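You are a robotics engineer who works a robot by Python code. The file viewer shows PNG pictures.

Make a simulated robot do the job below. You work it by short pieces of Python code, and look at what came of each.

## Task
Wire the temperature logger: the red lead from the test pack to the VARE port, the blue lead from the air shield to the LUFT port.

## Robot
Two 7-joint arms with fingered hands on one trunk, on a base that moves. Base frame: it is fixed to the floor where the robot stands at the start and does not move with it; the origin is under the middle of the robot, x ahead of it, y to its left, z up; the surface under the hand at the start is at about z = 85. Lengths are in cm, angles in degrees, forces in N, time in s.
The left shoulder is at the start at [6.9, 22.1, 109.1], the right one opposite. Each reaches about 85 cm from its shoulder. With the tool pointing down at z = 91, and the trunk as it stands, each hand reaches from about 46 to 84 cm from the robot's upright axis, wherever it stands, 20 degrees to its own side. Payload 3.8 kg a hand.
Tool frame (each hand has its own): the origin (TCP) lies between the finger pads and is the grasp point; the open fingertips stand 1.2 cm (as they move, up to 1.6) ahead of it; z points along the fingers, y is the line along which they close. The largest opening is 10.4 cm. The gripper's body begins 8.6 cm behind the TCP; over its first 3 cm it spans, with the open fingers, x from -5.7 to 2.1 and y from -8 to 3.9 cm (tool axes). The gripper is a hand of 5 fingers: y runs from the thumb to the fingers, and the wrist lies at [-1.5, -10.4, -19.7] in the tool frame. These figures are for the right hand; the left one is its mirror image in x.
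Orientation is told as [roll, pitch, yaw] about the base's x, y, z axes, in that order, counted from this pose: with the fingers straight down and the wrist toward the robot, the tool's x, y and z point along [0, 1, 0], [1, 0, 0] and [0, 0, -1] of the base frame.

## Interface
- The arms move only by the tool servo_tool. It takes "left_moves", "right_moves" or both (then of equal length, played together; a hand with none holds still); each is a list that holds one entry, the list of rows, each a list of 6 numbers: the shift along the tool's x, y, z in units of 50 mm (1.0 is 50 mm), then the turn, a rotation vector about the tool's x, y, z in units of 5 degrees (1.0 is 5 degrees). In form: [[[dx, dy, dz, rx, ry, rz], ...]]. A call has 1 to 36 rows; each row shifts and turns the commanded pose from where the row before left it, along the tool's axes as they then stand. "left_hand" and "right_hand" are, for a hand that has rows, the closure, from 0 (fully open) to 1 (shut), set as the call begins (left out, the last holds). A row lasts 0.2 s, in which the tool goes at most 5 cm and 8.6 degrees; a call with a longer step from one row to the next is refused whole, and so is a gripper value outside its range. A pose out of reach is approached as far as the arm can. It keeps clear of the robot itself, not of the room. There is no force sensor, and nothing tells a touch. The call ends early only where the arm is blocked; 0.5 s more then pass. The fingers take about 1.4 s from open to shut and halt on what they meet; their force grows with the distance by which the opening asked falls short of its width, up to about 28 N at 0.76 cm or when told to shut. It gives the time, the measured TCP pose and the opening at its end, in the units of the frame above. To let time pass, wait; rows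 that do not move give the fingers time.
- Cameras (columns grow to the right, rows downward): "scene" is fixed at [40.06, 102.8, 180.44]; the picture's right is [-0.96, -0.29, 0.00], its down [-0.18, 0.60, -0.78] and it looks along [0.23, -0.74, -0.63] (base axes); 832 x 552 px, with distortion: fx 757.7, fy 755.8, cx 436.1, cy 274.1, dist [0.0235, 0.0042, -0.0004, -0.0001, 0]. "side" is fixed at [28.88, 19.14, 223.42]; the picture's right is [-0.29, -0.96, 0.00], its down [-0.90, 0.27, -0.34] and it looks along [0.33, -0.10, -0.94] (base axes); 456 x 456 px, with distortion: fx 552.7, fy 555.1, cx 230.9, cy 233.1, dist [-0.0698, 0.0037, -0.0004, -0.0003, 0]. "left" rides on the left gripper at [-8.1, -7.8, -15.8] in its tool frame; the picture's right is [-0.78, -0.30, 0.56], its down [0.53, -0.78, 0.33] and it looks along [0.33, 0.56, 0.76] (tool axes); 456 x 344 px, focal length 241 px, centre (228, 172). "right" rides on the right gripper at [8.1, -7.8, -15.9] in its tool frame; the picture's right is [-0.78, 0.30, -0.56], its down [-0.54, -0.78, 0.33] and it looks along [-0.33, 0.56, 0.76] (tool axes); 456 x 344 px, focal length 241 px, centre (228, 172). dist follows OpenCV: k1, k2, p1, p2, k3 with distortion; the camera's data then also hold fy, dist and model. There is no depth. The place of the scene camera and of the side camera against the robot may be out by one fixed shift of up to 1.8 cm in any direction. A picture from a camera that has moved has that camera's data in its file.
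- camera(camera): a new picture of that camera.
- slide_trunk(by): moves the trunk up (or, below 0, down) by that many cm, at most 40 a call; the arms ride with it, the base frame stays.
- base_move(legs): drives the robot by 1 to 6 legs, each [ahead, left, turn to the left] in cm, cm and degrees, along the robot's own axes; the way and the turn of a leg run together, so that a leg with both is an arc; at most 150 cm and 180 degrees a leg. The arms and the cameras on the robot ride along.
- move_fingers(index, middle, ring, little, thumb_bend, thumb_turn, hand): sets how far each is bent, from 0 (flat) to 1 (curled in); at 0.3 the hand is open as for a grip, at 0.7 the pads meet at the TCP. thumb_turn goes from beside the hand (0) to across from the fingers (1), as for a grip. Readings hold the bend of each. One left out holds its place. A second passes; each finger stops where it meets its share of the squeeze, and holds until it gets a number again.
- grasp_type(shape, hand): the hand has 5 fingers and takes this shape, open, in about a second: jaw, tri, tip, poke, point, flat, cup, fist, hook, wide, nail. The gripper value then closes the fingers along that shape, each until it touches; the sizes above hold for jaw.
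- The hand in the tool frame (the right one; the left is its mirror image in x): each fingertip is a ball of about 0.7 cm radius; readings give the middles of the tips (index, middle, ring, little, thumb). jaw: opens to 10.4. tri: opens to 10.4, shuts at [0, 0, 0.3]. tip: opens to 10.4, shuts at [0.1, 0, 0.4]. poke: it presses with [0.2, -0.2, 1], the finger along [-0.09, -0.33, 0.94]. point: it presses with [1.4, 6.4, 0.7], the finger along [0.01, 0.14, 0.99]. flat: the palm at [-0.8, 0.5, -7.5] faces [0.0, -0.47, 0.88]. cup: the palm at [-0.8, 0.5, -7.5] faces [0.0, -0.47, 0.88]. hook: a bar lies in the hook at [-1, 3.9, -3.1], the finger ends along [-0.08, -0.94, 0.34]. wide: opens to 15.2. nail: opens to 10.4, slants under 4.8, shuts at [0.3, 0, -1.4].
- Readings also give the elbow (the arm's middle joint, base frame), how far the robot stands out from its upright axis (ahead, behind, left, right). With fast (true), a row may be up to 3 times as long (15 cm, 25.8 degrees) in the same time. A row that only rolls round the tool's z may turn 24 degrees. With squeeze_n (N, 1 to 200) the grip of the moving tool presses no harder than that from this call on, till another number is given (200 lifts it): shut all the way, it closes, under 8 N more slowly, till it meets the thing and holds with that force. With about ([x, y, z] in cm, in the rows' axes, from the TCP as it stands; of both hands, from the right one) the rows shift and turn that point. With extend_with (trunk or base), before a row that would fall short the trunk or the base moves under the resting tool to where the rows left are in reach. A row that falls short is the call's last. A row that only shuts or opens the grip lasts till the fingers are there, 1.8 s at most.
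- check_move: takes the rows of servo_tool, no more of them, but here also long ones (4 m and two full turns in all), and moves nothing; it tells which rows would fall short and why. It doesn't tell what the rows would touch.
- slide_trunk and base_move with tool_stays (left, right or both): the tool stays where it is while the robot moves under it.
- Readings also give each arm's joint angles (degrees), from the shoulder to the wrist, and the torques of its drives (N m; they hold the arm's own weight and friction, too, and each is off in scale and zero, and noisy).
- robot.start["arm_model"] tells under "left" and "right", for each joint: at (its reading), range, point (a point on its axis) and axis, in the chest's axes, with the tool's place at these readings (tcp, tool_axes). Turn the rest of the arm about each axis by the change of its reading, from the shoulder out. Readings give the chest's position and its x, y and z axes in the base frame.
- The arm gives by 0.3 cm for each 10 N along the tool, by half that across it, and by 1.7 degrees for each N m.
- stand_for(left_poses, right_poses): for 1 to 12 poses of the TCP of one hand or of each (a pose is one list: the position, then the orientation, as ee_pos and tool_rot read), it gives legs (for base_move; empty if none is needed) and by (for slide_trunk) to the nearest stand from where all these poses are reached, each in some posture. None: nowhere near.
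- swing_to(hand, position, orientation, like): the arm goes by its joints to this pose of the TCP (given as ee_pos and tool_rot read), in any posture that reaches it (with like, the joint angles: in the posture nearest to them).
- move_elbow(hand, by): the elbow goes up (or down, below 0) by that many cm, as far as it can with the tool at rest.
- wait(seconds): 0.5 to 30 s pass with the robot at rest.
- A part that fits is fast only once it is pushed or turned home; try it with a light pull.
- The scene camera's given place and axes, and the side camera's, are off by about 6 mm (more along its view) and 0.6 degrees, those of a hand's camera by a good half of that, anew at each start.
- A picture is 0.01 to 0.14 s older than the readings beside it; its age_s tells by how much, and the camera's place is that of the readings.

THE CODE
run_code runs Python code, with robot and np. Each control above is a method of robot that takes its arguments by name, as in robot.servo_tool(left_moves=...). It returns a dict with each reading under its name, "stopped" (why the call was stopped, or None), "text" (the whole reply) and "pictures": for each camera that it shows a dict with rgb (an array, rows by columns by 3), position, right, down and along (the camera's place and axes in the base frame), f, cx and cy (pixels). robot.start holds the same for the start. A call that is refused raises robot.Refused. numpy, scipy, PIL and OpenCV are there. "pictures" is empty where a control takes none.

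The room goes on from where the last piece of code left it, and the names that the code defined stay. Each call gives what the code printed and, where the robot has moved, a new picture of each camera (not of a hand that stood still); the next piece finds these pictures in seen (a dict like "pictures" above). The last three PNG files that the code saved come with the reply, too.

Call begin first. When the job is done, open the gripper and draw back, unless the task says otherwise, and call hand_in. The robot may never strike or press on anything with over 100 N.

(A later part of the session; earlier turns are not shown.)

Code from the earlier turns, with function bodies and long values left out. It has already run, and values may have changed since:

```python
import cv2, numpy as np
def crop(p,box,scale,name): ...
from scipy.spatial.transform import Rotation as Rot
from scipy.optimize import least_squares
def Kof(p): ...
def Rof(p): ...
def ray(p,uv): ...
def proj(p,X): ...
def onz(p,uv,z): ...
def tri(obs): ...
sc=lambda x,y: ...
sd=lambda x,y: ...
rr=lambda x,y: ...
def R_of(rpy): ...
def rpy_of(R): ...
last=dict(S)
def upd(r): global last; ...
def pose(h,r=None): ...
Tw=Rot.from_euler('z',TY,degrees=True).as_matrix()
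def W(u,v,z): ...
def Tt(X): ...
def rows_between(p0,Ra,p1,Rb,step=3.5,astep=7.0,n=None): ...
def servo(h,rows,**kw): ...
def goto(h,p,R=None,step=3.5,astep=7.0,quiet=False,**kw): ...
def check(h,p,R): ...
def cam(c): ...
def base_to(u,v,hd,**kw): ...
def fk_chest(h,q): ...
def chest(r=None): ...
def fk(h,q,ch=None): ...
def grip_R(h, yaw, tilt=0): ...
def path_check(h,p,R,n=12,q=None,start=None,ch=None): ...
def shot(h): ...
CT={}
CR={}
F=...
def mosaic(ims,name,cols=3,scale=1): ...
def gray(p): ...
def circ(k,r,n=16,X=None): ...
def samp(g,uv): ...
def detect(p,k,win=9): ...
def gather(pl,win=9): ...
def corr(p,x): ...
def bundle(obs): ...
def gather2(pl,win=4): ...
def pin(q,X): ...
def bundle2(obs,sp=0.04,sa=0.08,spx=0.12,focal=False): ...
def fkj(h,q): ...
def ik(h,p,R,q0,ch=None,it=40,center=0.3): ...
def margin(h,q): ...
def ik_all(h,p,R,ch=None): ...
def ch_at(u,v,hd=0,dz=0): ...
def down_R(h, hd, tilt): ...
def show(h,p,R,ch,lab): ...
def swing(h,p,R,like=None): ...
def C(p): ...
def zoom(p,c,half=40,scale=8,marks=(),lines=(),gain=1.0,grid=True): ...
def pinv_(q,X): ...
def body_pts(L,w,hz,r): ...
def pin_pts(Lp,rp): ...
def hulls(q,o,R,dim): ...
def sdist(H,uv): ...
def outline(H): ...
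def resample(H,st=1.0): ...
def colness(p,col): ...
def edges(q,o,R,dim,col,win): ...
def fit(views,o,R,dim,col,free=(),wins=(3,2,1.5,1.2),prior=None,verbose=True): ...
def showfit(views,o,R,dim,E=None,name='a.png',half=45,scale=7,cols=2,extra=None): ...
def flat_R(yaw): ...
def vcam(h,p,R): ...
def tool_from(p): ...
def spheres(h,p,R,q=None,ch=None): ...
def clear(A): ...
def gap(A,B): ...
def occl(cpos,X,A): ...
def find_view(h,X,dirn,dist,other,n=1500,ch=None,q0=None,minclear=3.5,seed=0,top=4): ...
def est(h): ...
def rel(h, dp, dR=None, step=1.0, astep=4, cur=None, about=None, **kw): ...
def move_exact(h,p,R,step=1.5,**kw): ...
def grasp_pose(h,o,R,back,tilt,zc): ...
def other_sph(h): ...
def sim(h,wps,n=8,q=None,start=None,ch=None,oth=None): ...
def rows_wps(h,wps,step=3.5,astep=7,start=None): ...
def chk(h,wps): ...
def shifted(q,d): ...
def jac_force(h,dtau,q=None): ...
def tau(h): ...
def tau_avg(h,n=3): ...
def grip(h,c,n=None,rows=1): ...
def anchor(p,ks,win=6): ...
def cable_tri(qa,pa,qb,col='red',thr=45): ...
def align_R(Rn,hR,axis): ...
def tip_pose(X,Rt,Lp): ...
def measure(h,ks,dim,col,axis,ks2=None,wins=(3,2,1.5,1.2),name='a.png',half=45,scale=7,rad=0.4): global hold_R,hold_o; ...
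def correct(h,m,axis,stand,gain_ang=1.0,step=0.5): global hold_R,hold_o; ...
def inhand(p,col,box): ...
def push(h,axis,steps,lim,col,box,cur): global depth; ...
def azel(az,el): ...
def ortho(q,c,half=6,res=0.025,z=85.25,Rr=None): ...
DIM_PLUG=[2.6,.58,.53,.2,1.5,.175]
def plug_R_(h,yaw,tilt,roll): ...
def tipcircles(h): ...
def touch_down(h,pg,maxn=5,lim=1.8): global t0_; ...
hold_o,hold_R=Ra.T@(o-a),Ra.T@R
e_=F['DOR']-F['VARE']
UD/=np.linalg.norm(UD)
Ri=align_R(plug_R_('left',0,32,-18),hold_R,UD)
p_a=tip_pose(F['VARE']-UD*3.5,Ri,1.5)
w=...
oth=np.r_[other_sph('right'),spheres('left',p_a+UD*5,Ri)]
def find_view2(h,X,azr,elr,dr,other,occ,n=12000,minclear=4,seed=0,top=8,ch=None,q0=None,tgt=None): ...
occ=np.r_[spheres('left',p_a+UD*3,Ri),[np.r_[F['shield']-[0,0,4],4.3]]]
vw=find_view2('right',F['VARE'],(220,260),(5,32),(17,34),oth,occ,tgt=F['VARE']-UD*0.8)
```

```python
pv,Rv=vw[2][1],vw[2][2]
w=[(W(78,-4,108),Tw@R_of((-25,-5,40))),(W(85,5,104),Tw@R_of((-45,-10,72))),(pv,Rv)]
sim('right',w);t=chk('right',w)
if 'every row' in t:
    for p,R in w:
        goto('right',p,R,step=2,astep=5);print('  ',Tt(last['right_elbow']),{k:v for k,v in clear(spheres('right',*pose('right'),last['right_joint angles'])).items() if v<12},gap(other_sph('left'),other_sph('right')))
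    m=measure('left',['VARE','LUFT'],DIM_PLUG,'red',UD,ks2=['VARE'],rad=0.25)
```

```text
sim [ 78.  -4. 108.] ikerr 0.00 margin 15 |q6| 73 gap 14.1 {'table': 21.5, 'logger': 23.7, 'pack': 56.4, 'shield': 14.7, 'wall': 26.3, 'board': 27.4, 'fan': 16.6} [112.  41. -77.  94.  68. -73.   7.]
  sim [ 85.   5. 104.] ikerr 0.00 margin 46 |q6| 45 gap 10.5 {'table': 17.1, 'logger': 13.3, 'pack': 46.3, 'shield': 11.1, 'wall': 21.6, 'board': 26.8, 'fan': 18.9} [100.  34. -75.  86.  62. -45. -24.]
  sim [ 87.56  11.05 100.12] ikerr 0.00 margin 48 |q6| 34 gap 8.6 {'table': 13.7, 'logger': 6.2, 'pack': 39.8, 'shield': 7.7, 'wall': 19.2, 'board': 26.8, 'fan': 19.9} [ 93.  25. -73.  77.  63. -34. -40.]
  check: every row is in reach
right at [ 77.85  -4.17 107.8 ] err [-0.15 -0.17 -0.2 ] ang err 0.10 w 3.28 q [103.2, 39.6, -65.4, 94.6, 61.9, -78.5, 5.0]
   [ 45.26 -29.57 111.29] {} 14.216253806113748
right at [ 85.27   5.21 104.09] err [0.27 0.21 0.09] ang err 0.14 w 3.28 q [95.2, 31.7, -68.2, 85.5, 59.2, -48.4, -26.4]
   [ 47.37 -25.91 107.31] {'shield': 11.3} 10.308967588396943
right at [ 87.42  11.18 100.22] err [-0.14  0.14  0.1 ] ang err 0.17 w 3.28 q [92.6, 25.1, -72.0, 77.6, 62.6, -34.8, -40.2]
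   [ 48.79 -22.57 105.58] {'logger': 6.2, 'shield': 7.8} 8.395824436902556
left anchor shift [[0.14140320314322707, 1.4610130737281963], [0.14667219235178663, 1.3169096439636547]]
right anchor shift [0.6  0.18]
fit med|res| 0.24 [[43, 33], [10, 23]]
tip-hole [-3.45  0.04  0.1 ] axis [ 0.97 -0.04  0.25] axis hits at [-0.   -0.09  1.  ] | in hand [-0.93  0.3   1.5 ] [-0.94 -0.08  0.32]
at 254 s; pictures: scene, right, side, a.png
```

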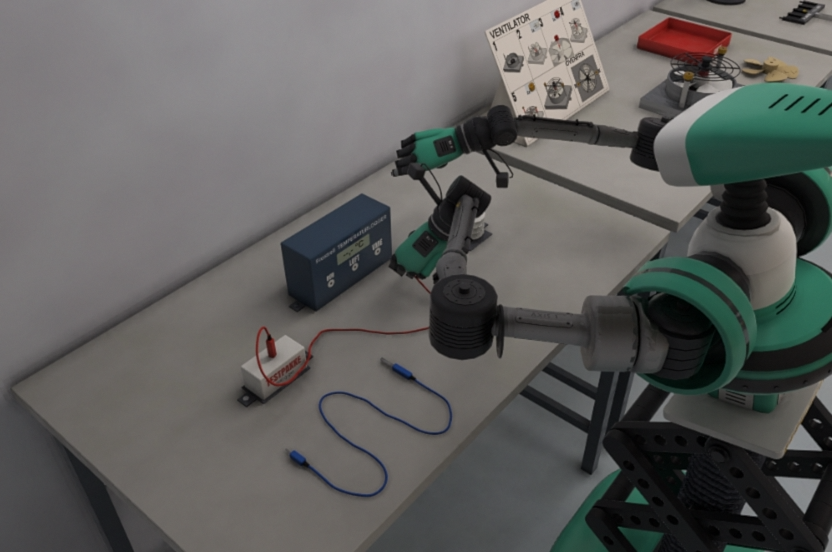

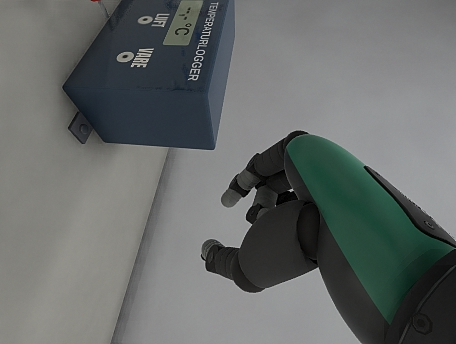

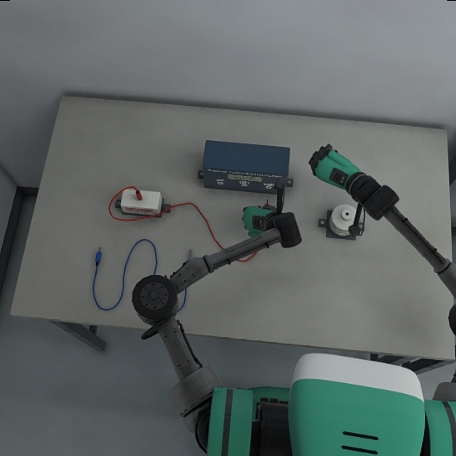

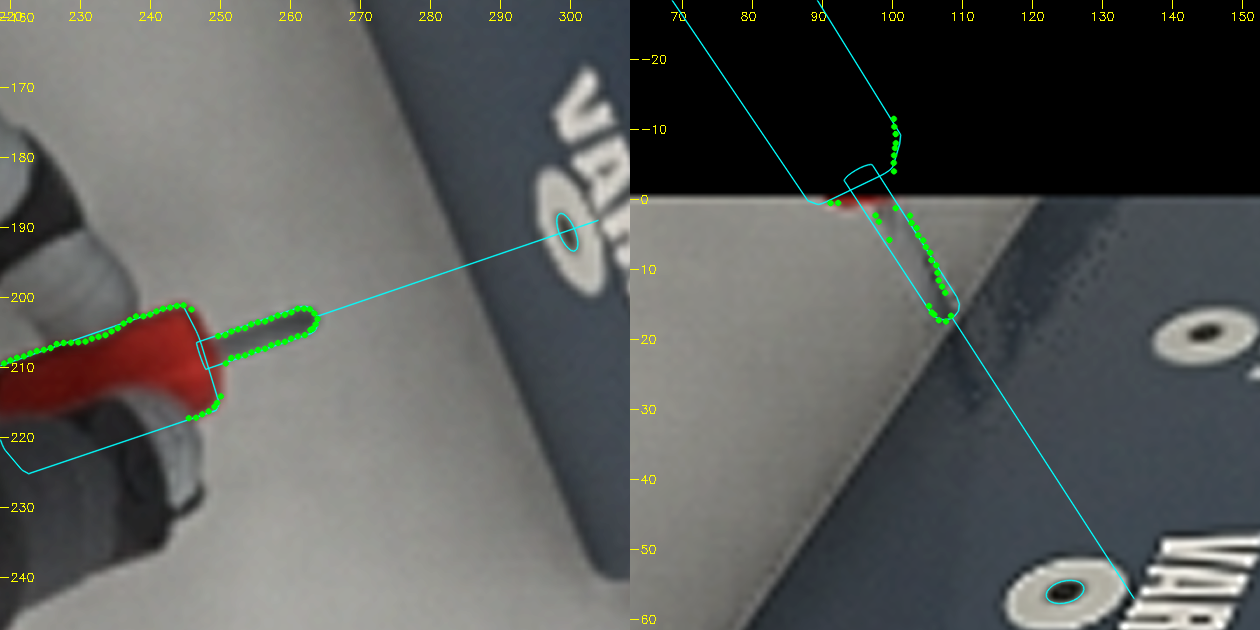

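```python
rel('right',W(-3,0,0),Rot.from_euler('z',4,degrees=True).as_matrix(),step=1)
rel('left',UD*2,step=0.6);upd(robot.wait(seconds=0.5))
print({k:v for k,v in clear(spheres('right',*pose('right'),last['right_joint angles'])).items() if v<12},gap(other_sph('left'),other_sph('right')))
m=measure('left',['VARE','LUFT'],DIM_PLUG,'red',UD,ks2=['VARE'],rad=0.22,half=40,scale=8)
```

```text
{'logger': 6.6, 'shield': 7.2} 6.694713271130042
left anchor shift [[1.004424052187744, 2.1882461365621566], [0.7185331510903552, 1.7166749614974606]]
right anchor shift [0.77 0.29]
fit med|res| 0.22 [[47, 33], [37, 6]]
tip-hole [-1.46 -0.04  0.15] axis [ 1.   -0.01  0.04] axis hits at [-0.   -0.05  0.21] | in hand [-1.02  0.29  1.33] [-0.86  0.02  0.5 ]
at 257 s; pictures: scene, right, left, side, a.png
```

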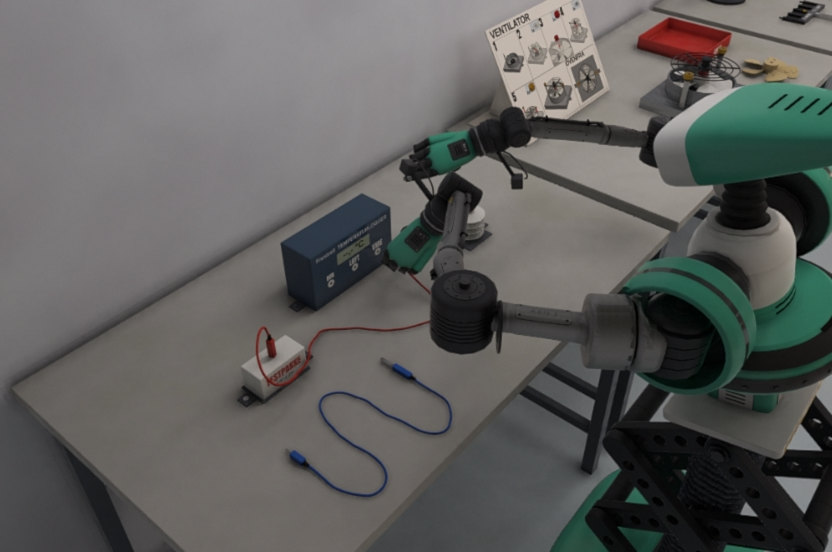

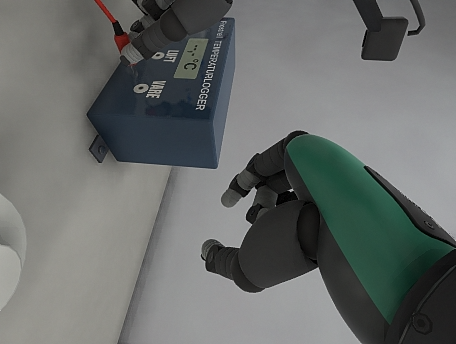

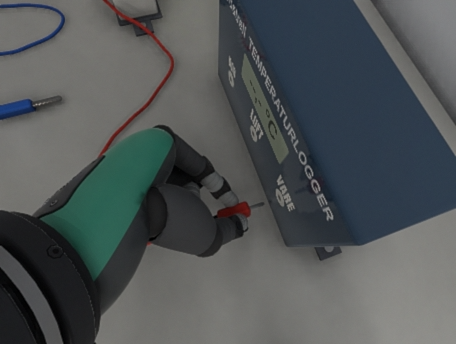

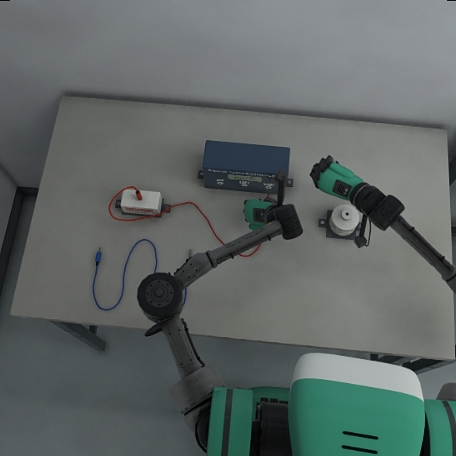

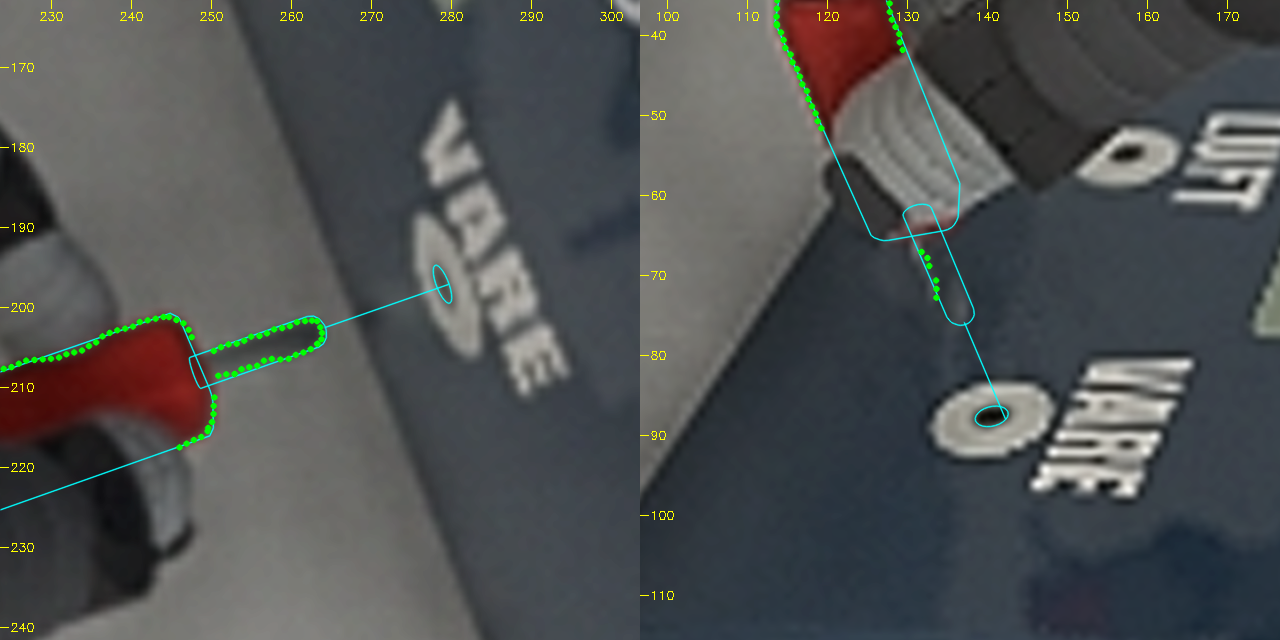

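```python
def enh(q,c,half,scale,mode):
    a=q['rgb'].astype(float)
    if mode=='chroma': v=np.clip(200-(a[...,2]-a[...,0])*7,0,255)
    else: v=np.clip((a.mean(2)-mode[0])*255/(mode[1]-mode[0]),0,255)
    return zoom({'rgb':np.repeat(v[...,None],3,2).astype(np.uint8)},c,half,scale)
def ring_fit(q,k,ro=0.72,free_r=False,mask=None):
    g=gray(q);d=np.zeros(2);t=np.arange(-1.75,1.76,.25)
    for it in range(3):
        c=proj(q,F[k])+d;P_=proj(q,circ(k,ro,48))+d;T_=np.roll(P_,-1,0)-np.roll(P_,1,0);n=np.c_[T_[:,1],-T_[:,0]];n/=np.linalg.norm(n,axis=1)[:,None];n*=np.sign(((P_-c)*n).sum(1))[:,None]
        at=lambda dt:samp(g,P_[:,None]+n[:,None]*(t+dt)[None,:,None]);dd=at(-.5)-at(.5);mx=dd.max(1);i=dd.argmax(1)
        w=np.clip(dd-.6*mx[:,None],0,None);ts=(w*t).sum(1)/(w.sum(1)+1e-9);ok=(mx>0.5*np.percentile(mx,70))&(i>0)&(i<len(t)-1)
        if mask is not None: ok&=mask(P_)
        s=least_squares(lambda x:n[ok]@x[:2]+x[2]-ts[ok],np.zeros(3),loss='soft_l1',f_scale=0.1);d=d+s.x[:2]
    return d,s.x[2],ok.sum(),np.median(np.abs(s.fun))
for q in(m['qw'],m['qv']):
    for k in['VARE','LUFT']: print(q['hand'],k,ring_fit(q,k))
qv,qw=m['qv'],m['qw']
mosaic([enh(qv,(136,76),20,12,'chroma'),enh(qv,(136,76),20,12,(30,110)),enh(qw,(270,200),20,12,(30,150))],'a.png',3)
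```

```text
left VARE (array([0.54, 0.38]), np.float64(0.4806994947543948), np.int64(46), np.float64(0.1560598008485501))
left LUFT (array([ 0.32, -0.06]), np.float64(0.47202930814309413), np.int64(45), np.float64(0.12822577506007293))
right VARE (array([0.12, 0.3 ]), np.float64(0.5888925222339433), np.int64(48), np.float64(0.14717845317542647))
right LUFT (array([0.49, 0.58]), np.float64(0.11652922827938147), np.int64(48), np.float64(0.1952418235821107))
at 257 s; pictures: a.png
```

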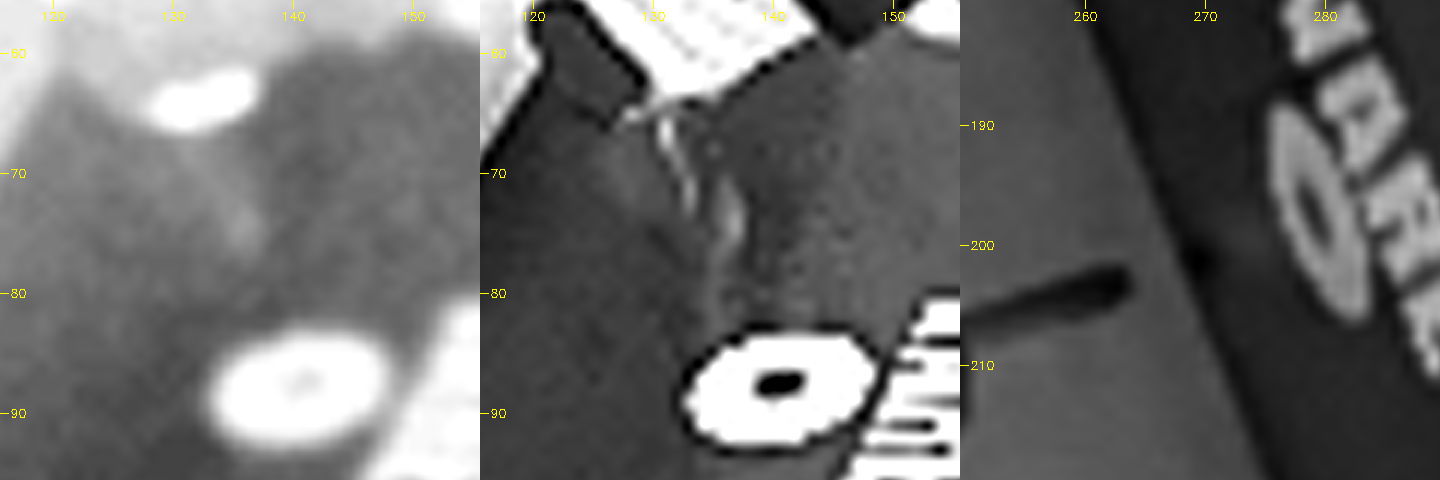

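```python
def anchor(p,ks,win=6):
    q=C(p);D=[]
    for k in ks:
        if k in('DOR','LUFT','VARE'):
            d=detect(q,k,win);d0=d[0]-proj(q,F[k]) if d else np.zeros(2)
            d1,dr,n,e=ring_fit(shifted(q,d0),k,0.76);D.append(d0+d1)
        else:
            d=detect(q,k,win)
            if d: D.append(d[0]-proj(q,F[k]))
    d=D[0];print(p['hand'],'anchor shift',np.round(D,2).tolist());return shifted(q,d)
rel('left',-UD*2.6,step=0.6);upd(robot.wait(seconds=0.5))
m=measure('left',['VARE','LUFT'],DIM_PLUG,'red',UD,ks2=['VARE','LUFT'],rad=0.22,half=45,scale=7)
```

```text
left anchor shift [[0.05, 2.27], [0.09, 2.28]]
right anchor shift [[0.86, 0.6], [0.71, 0.76]]
fit med|res| 0.22 [[47, 33], [43, 21]]
tip-hole [-3.95  0.18  0.04] axis [ 1.   -0.    0.03] axis hits at [0.   0.16 0.15] | in hand [-1.12  0.27  1.35] [-0.86  0.02  0.51]
at 259 s; pictures: scene, left, side, a.png
```

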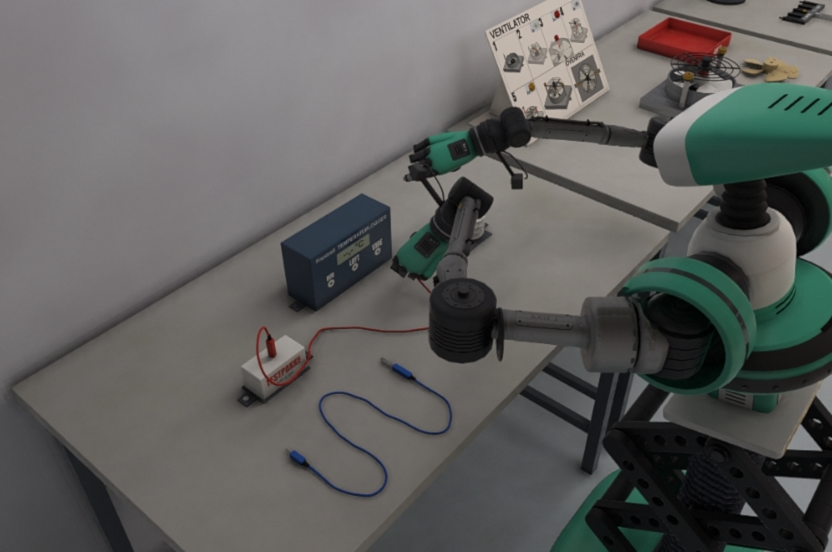

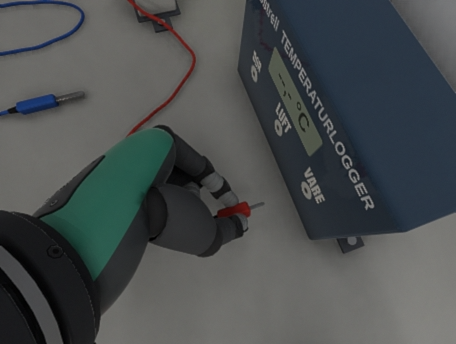

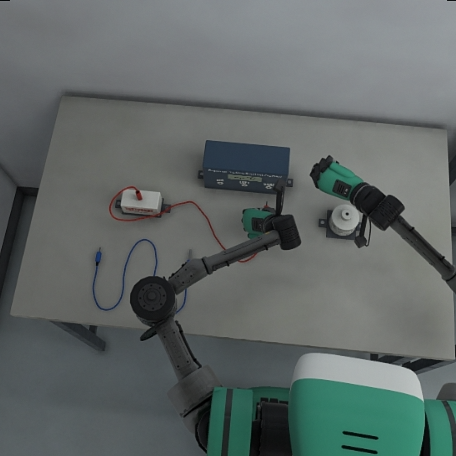

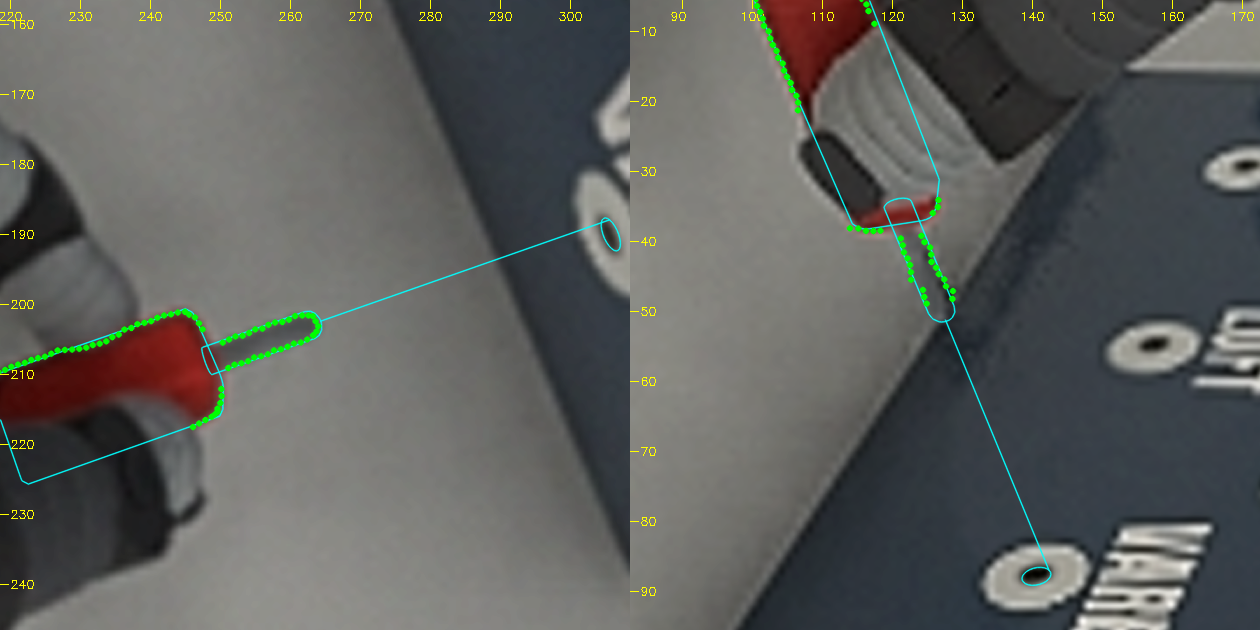

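```python
_edges=edges
def edges(q,o,R,dim,col,win):
    e=_edges(q,o,R,dim,col,win)
    if q.get('nopin'): e[1]=e[1][:0]
    if q.get('nobody'): e[0]=e[0][:0]
    return e
def measure(h,ks,dim,col,axis,ks2=None,wins=(3,2,1.5,1.2),name='a.png',half=45,scale=7,rad=0.4,nopin=False,wR=0,marks=True):
    o_='left' if h=='right' else 'right'
    pw,pv_=shot(h),shot(o_);qw,qv=anchor(pw,ks),anchor(pv_,ks2 or ks);a,Ra=tool_from(pw);qv['nopin']=nopin
    o0,R0_=a+Ra@hold_o,Ra@hold_R
    o,R,d,E=fit([qw,qv],o0,R0_,dim,col,wins=wins,prior=(lambda o2,R2,d:wR*np.degrees(cv2.Rodrigues(R0_.T@R2)[0].ravel())) if wR else None)
    X=F[ks[0]];tip=o+R[:,0]*dim[4];hit=tip+R[:,0]*((X-tip)@axis)/(R[:,0]@axis)
    print('tip-hole',Tt(tip-X),'axis',Tt(R[:,0]).round(3),'axis hits at',Tt(hit-X),'| in hand',Ra.T@(o-a),(Ra.T@R[:,0]).round(3))
    ims=[zoom(q,pinv_(q,tip[None])[0],half,scale,marks=np.vstack(e) if marks else (),lines=[outline(H) for H in hulls(q,o,R,dim)]+[pinv_(q,np.array([tip,hit])),pinv_(q,circ(ks[0],rad,24)[list(range(24))+[0]])],gain=1.5 if q['hand']=='left' else 1.2) for q,e in zip([qw,qv],E)]
    ims+=[zoom(q,pinv_(q,tip[None])[0],half,scale,gain=1.6 if q['hand']=='left' else 1.3) for q in[qw,qv]]
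    mosaic(ims,name,2)
    return dict(o=o,R=R,tip=tip,a=a,Ra=Ra,qw=qw,qv=qv,X=X)
qv=dict(m['qv']);qv['nopin']=True
o,R,d,E=fit([m['qw'],qv],m['o'],m['R'],DIM_PLUG,'red');print('body only:',Tt(o+R[:,0]*1.5-m['tip']),Tt(R[:,0]),Tt(m['R'][:,0]))
correct('left',m,UD,0.6,0.9)
m=measure('left',['VARE','LUFT'],DIM_PLUG,'red',UD,ks2=['VARE'],rad=0.22,half=28,scale=10,nopin=True,wR=1)
```

```text
fit med|res| 0.20 [[46, 31], [42, 0]]
body only: [ 0.01  0.02 -0.16] [ 1.    0.   -0.01] [ 1.   -0.    0.03]
left anchor shift [[1.5, 2.94], [1.43, 2.41]]
right anchor shift [[0.92, 0.59]]
fit med|res| 0.20 [[48, 32], [34, 0]]
tip-hole [-0.64  0.05  0.05] axis [ 1. -0.  0.] axis hits at [0.   0.04 0.05] | in hand [-1.01  0.33  1.31] [-0.86  0.03  0.51]
at 262 s; pictures: scene, left, side, a.png
```

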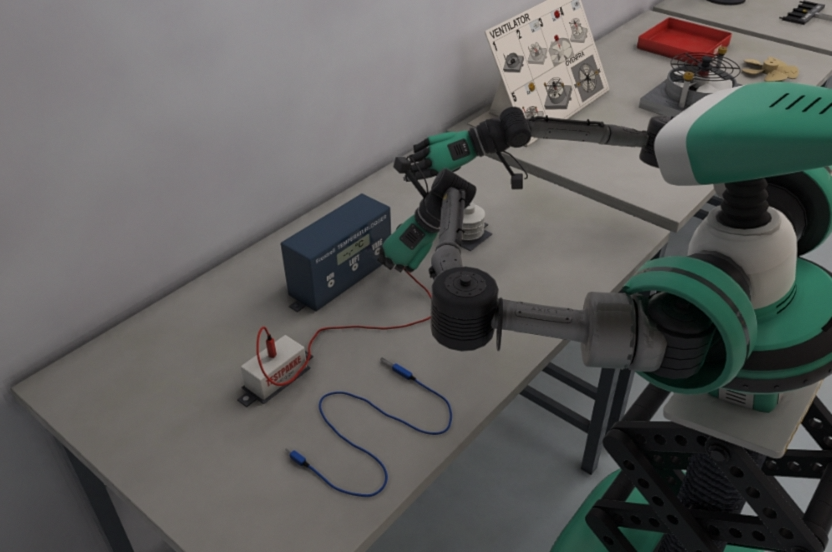

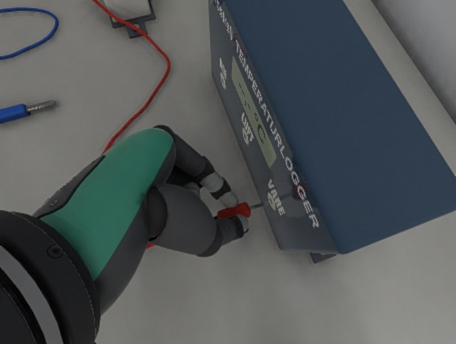

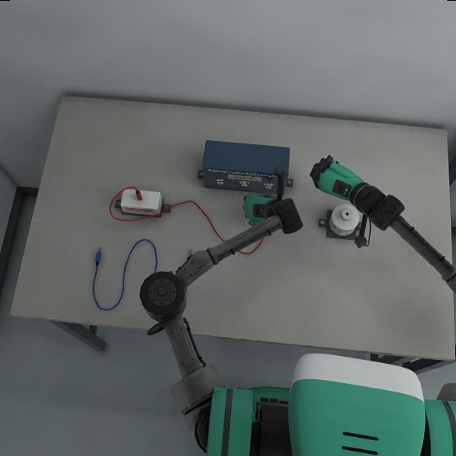

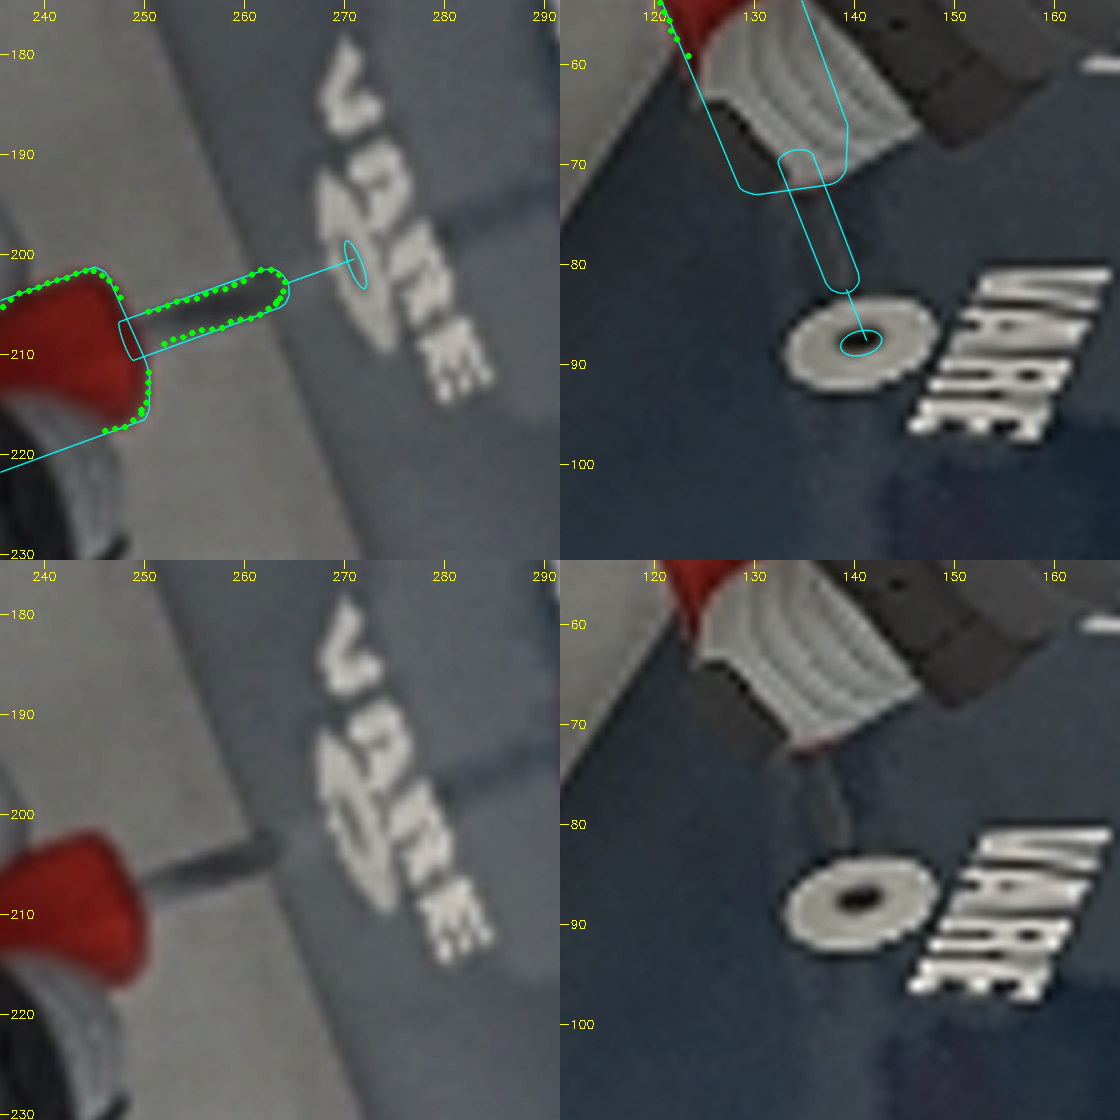

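```python
q_ref=m['qv']
rel('left',UD*0.4+W(0,-0.04,0),cur=(m['a'],m['Ra']),step=0.2);upd(robot.wait(seconds=0.5))
m=measure('left',['VARE','LUFT'],DIM_PLUG,'red',UD,ks2=['VARE'],rad=0.22,half=14,scale=20,nopin=True,wR=1,marks=False)
```

```text
left anchor shift [[0.82, 1.01], [1.0, 1.21]]
right anchor shift [[0.91, 0.6]]
fit med|res| 0.28 [[49, 33], [31, 0]]
tip-hole [-0.2  -0.12  0.01] axis [ 1. -0.  0.] axis hits at [-0.   -0.12  0.01] | in hand [-1.    0.12  1.28] [-0.86  0.03  0.51]
at 263 s; pictures: scene, left, side, a.png
```

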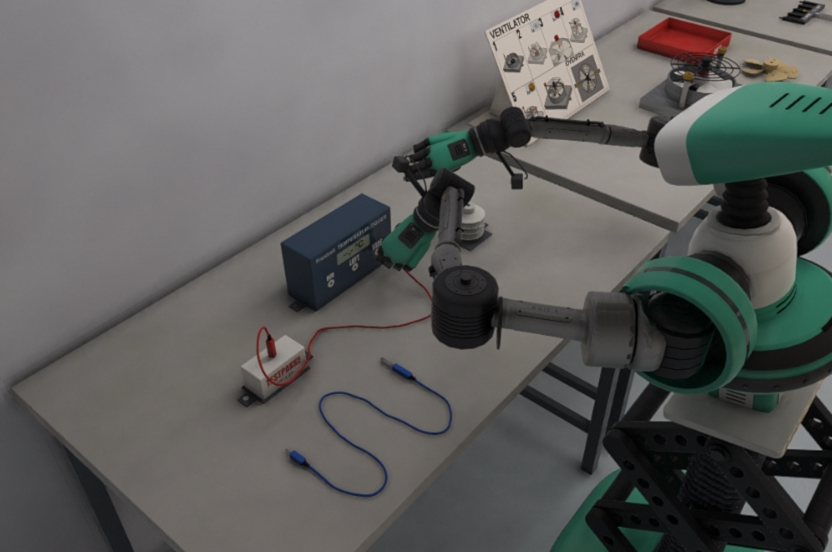

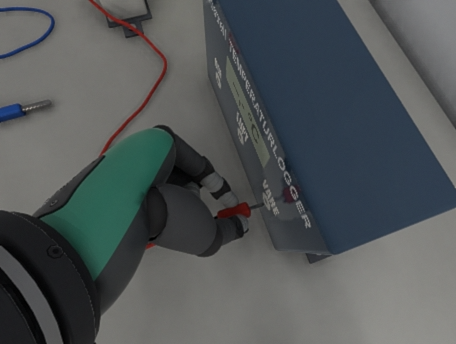

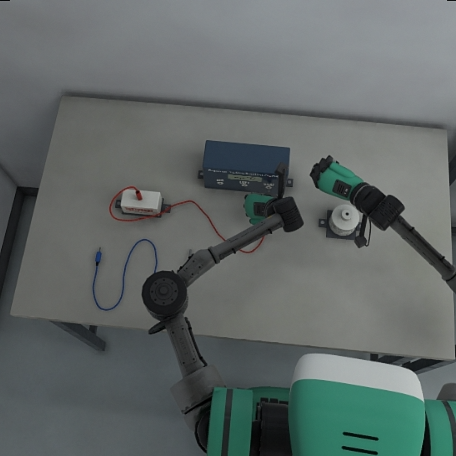

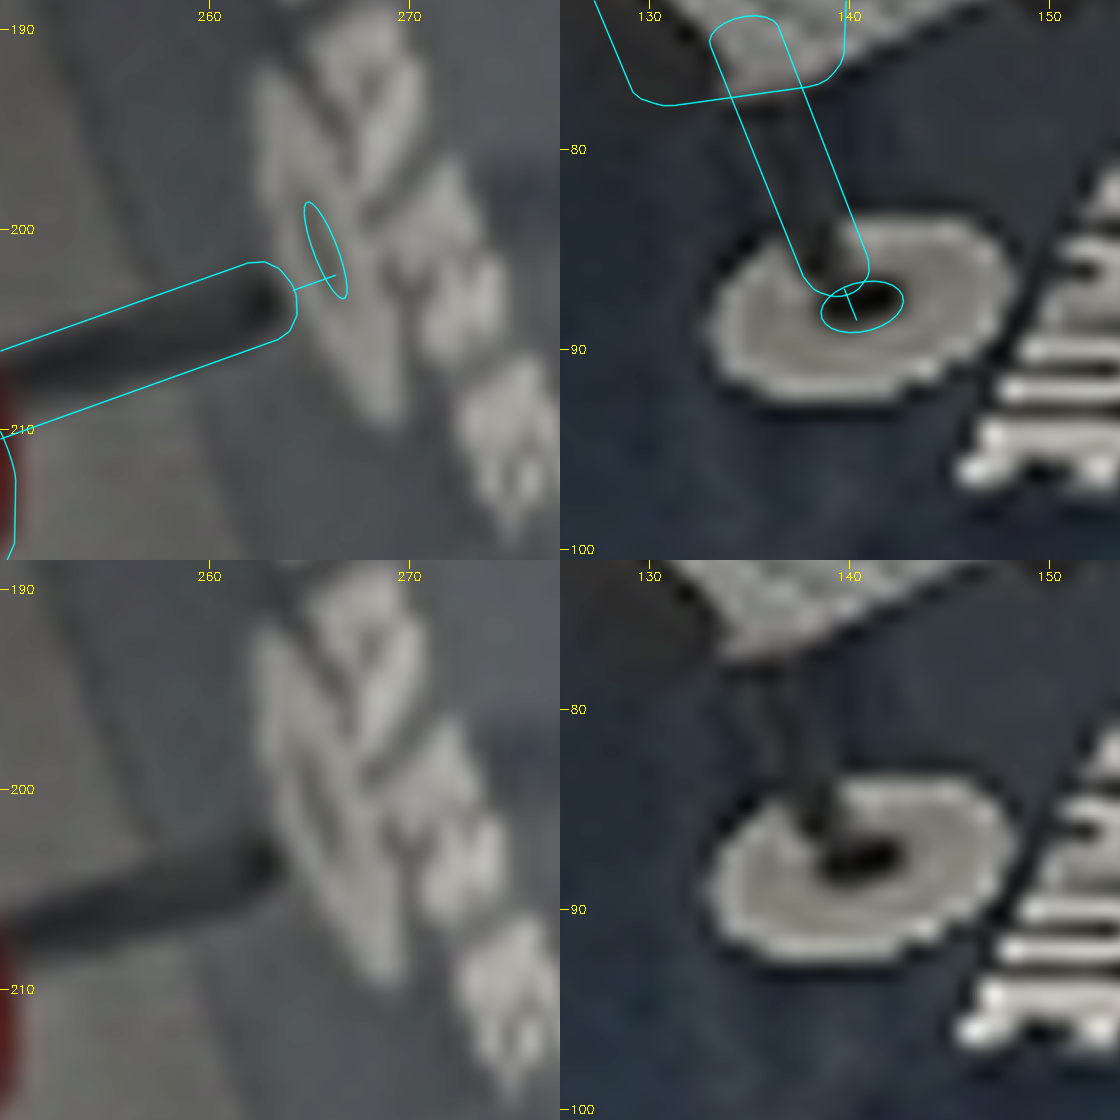

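```python
for i in range(3):
    e=Tt(m['tip']-m['X'])
    rel('left',W(0,-e[1],0.04-e[2])*0.85,cur=(m['a'],m['Ra']),step=0.2);upd(robot.wait(seconds=0.5))
    m=measure('left',['VARE','LUFT'],DIM_PLUG,'red',UD,ks2=['VARE'],rad=0.22,half=14,scale=20,nopin=True,wR=1,marks=False)
    e=Tt(m['tip']-m['X'])
    if np.hypot(e[1],e[2]-0.04)<0.04: break
```

```text
left anchor shift [[0.94, 1.61], [0.98, 1.28]]
right anchor shift [[0.89, 0.6]]
fit med|res| 0.20 [[48, 33], [32, 0]]
tip-hole [-0.25 -0.02  0.06] axis [ 1.   -0.01  0.01] axis hits at [-0.   -0.02  0.06] | in hand [-0.98  0.22  1.36] [-0.86  0.02  0.51]
at 264 s; pictures: scene, side, a.png
```

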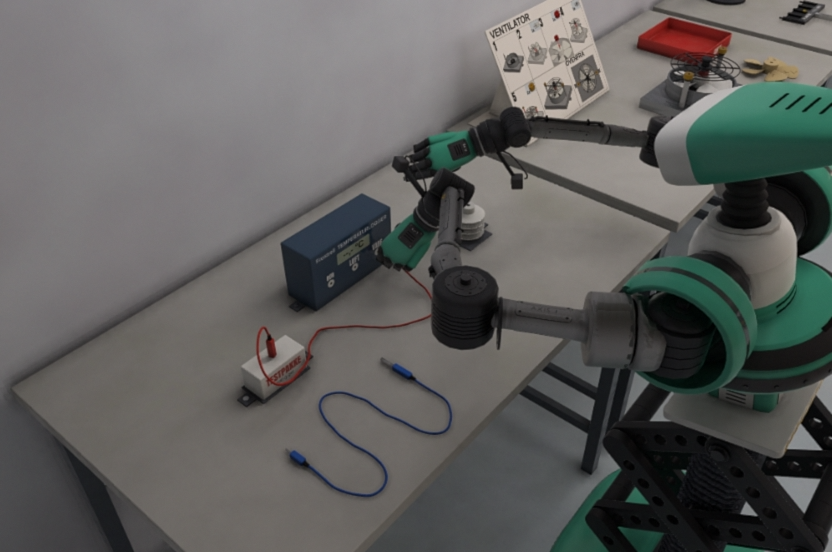

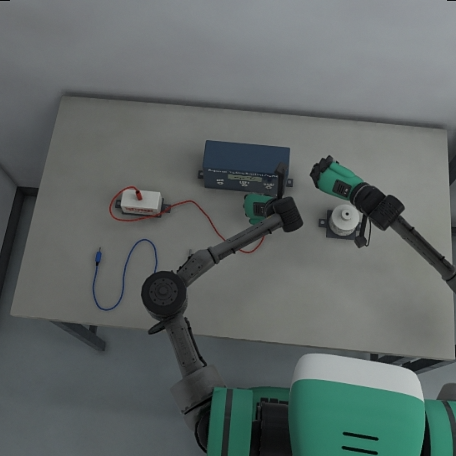

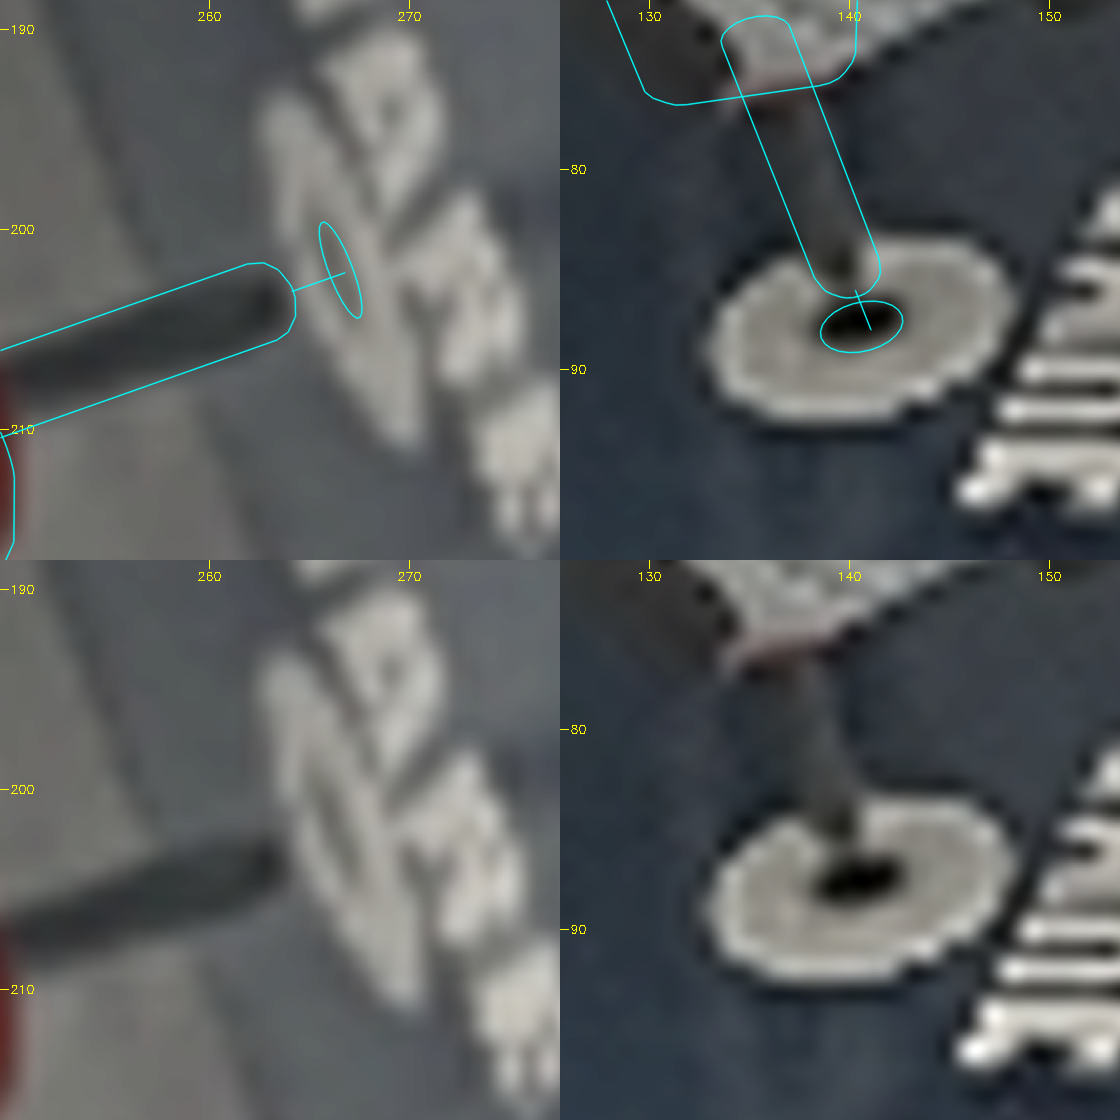

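```python
t0_=tau_avg('left');depth=0;cur=(m['a'],m['Ra']);BOX=(212,195,256,225)
print(inhand(m['qw'],'red',BOX))
ims=push('left',UD,[0.2]*5,4,'red',BOX,cur)
r1=shot('right')
mosaic([zoom(ims[-1],(250,205),25,12,gain=1.6),zoom(r1,(138,78),25,12,gain=1.3)],'a.png',2)
```

```text
[235.45 210.71 269.05]
cmd 0.20 moved [ 0.18  0.09 -0.06] F [-0.1  0.1  0.1] blob [235.56 210.27 230.53] 0.63
cmd 0.40 moved [ 0.44 -0.04 -0.05] F [ 0.7 -0.6 -0.5] blob [235.09 210.69 236.65] 0.6
cmd 0.60 moved [0.44 0.07 0.04] F [ 0.2 -0.1 -0.2] blob [235.02 210.57 252.3 ] 0.59
cmd 0.80 moved [ 0.67 -0.08  0.07] F [-1.2  0.2 -0.4] blob [234.39 210.62 255.73] 0.59
cmd 1.00 moved [ 0.8  -0.06  0.05] F [-2.8  0.6 -0.1] blob [234.42 209.54 210.7 ] 0.53
at 273 s; pictures: scene, left, side, a.png
```

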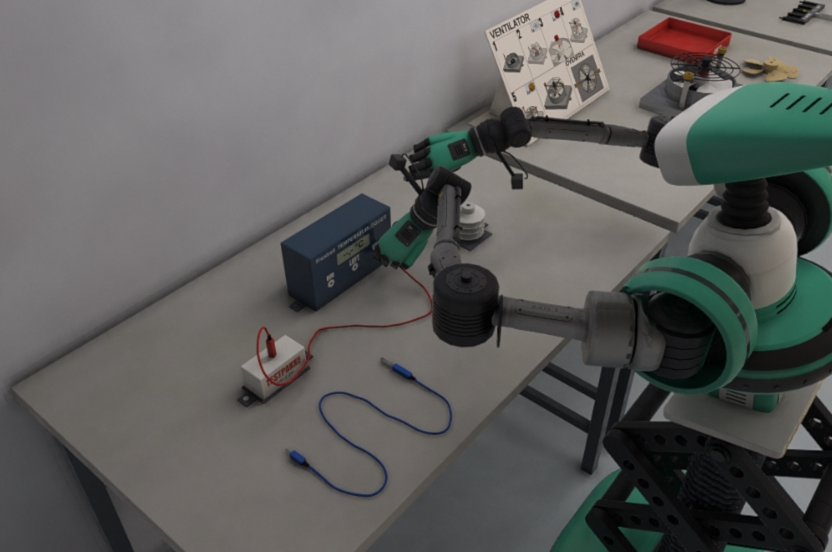

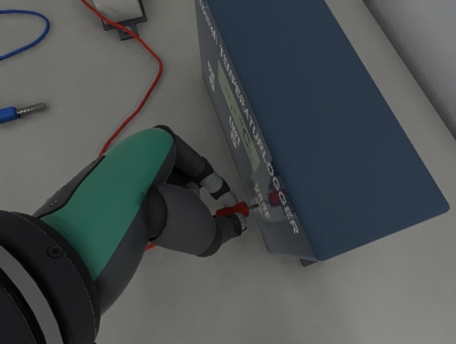

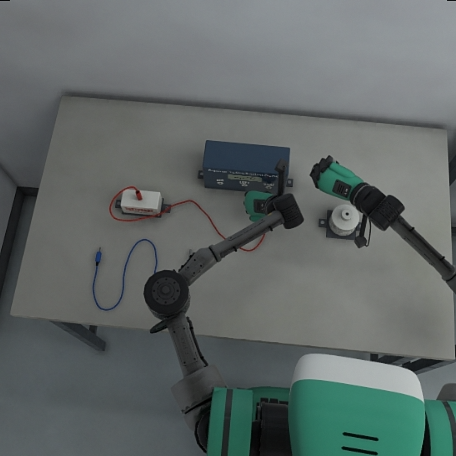

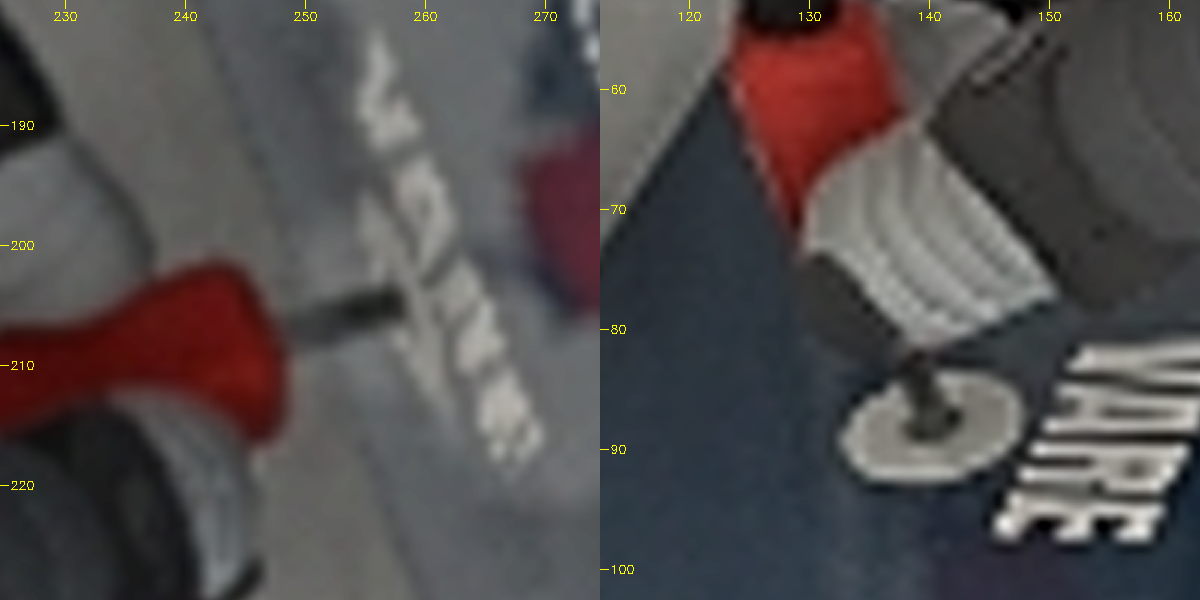

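```python
ims=push('left',UD,[0.2]*6,9,'red',BOX,cur)
r1=shot('right');print(last['left_fingertips'])
mosaic([zoom(p,(243,207),22,8,gain=1.6) for p in ims]+[zoom(r1,(138,78),22,8,gain=1.3)],'a.png',4)
```

```text
cmd 1.20 moved [ 1.05 -0.06  0.02] F [-2.4  0.8 -0.2] blob [234.12 209.54 216.48] 0.53
cmd 1.40 moved [ 1.19 -0.1   0.04] F [-4.1  0.6 -0.2] blob [233.66 209.63 220.45] 0.53
cmd 1.60 moved [ 1.24 -0.06  0.06] F [-6.6  0.3 -0.1] blob [233.13 209.93 204.  ] 0.53
cmd 1.80 moved [ 1.29 -0.03  0.09] F [-8.7  1.5 -0.1] blob [232.47 209.99 223.05] 0.53
cmd 2.00 moved [ 1.37 -0.23  0.16] F [-11.6   1.5  -0.3] blob [232.59 210.04 190.07] 0.54
[[-0.09, 1.14, 0.39], [0.83, -0.14, -5.86], [2.48, -0.54, -6.53], [3.76, -0.48, -7.1], [0.0, -1.06, 0.3]]
at 281 s; pictures: scene, left, side, a.png
```

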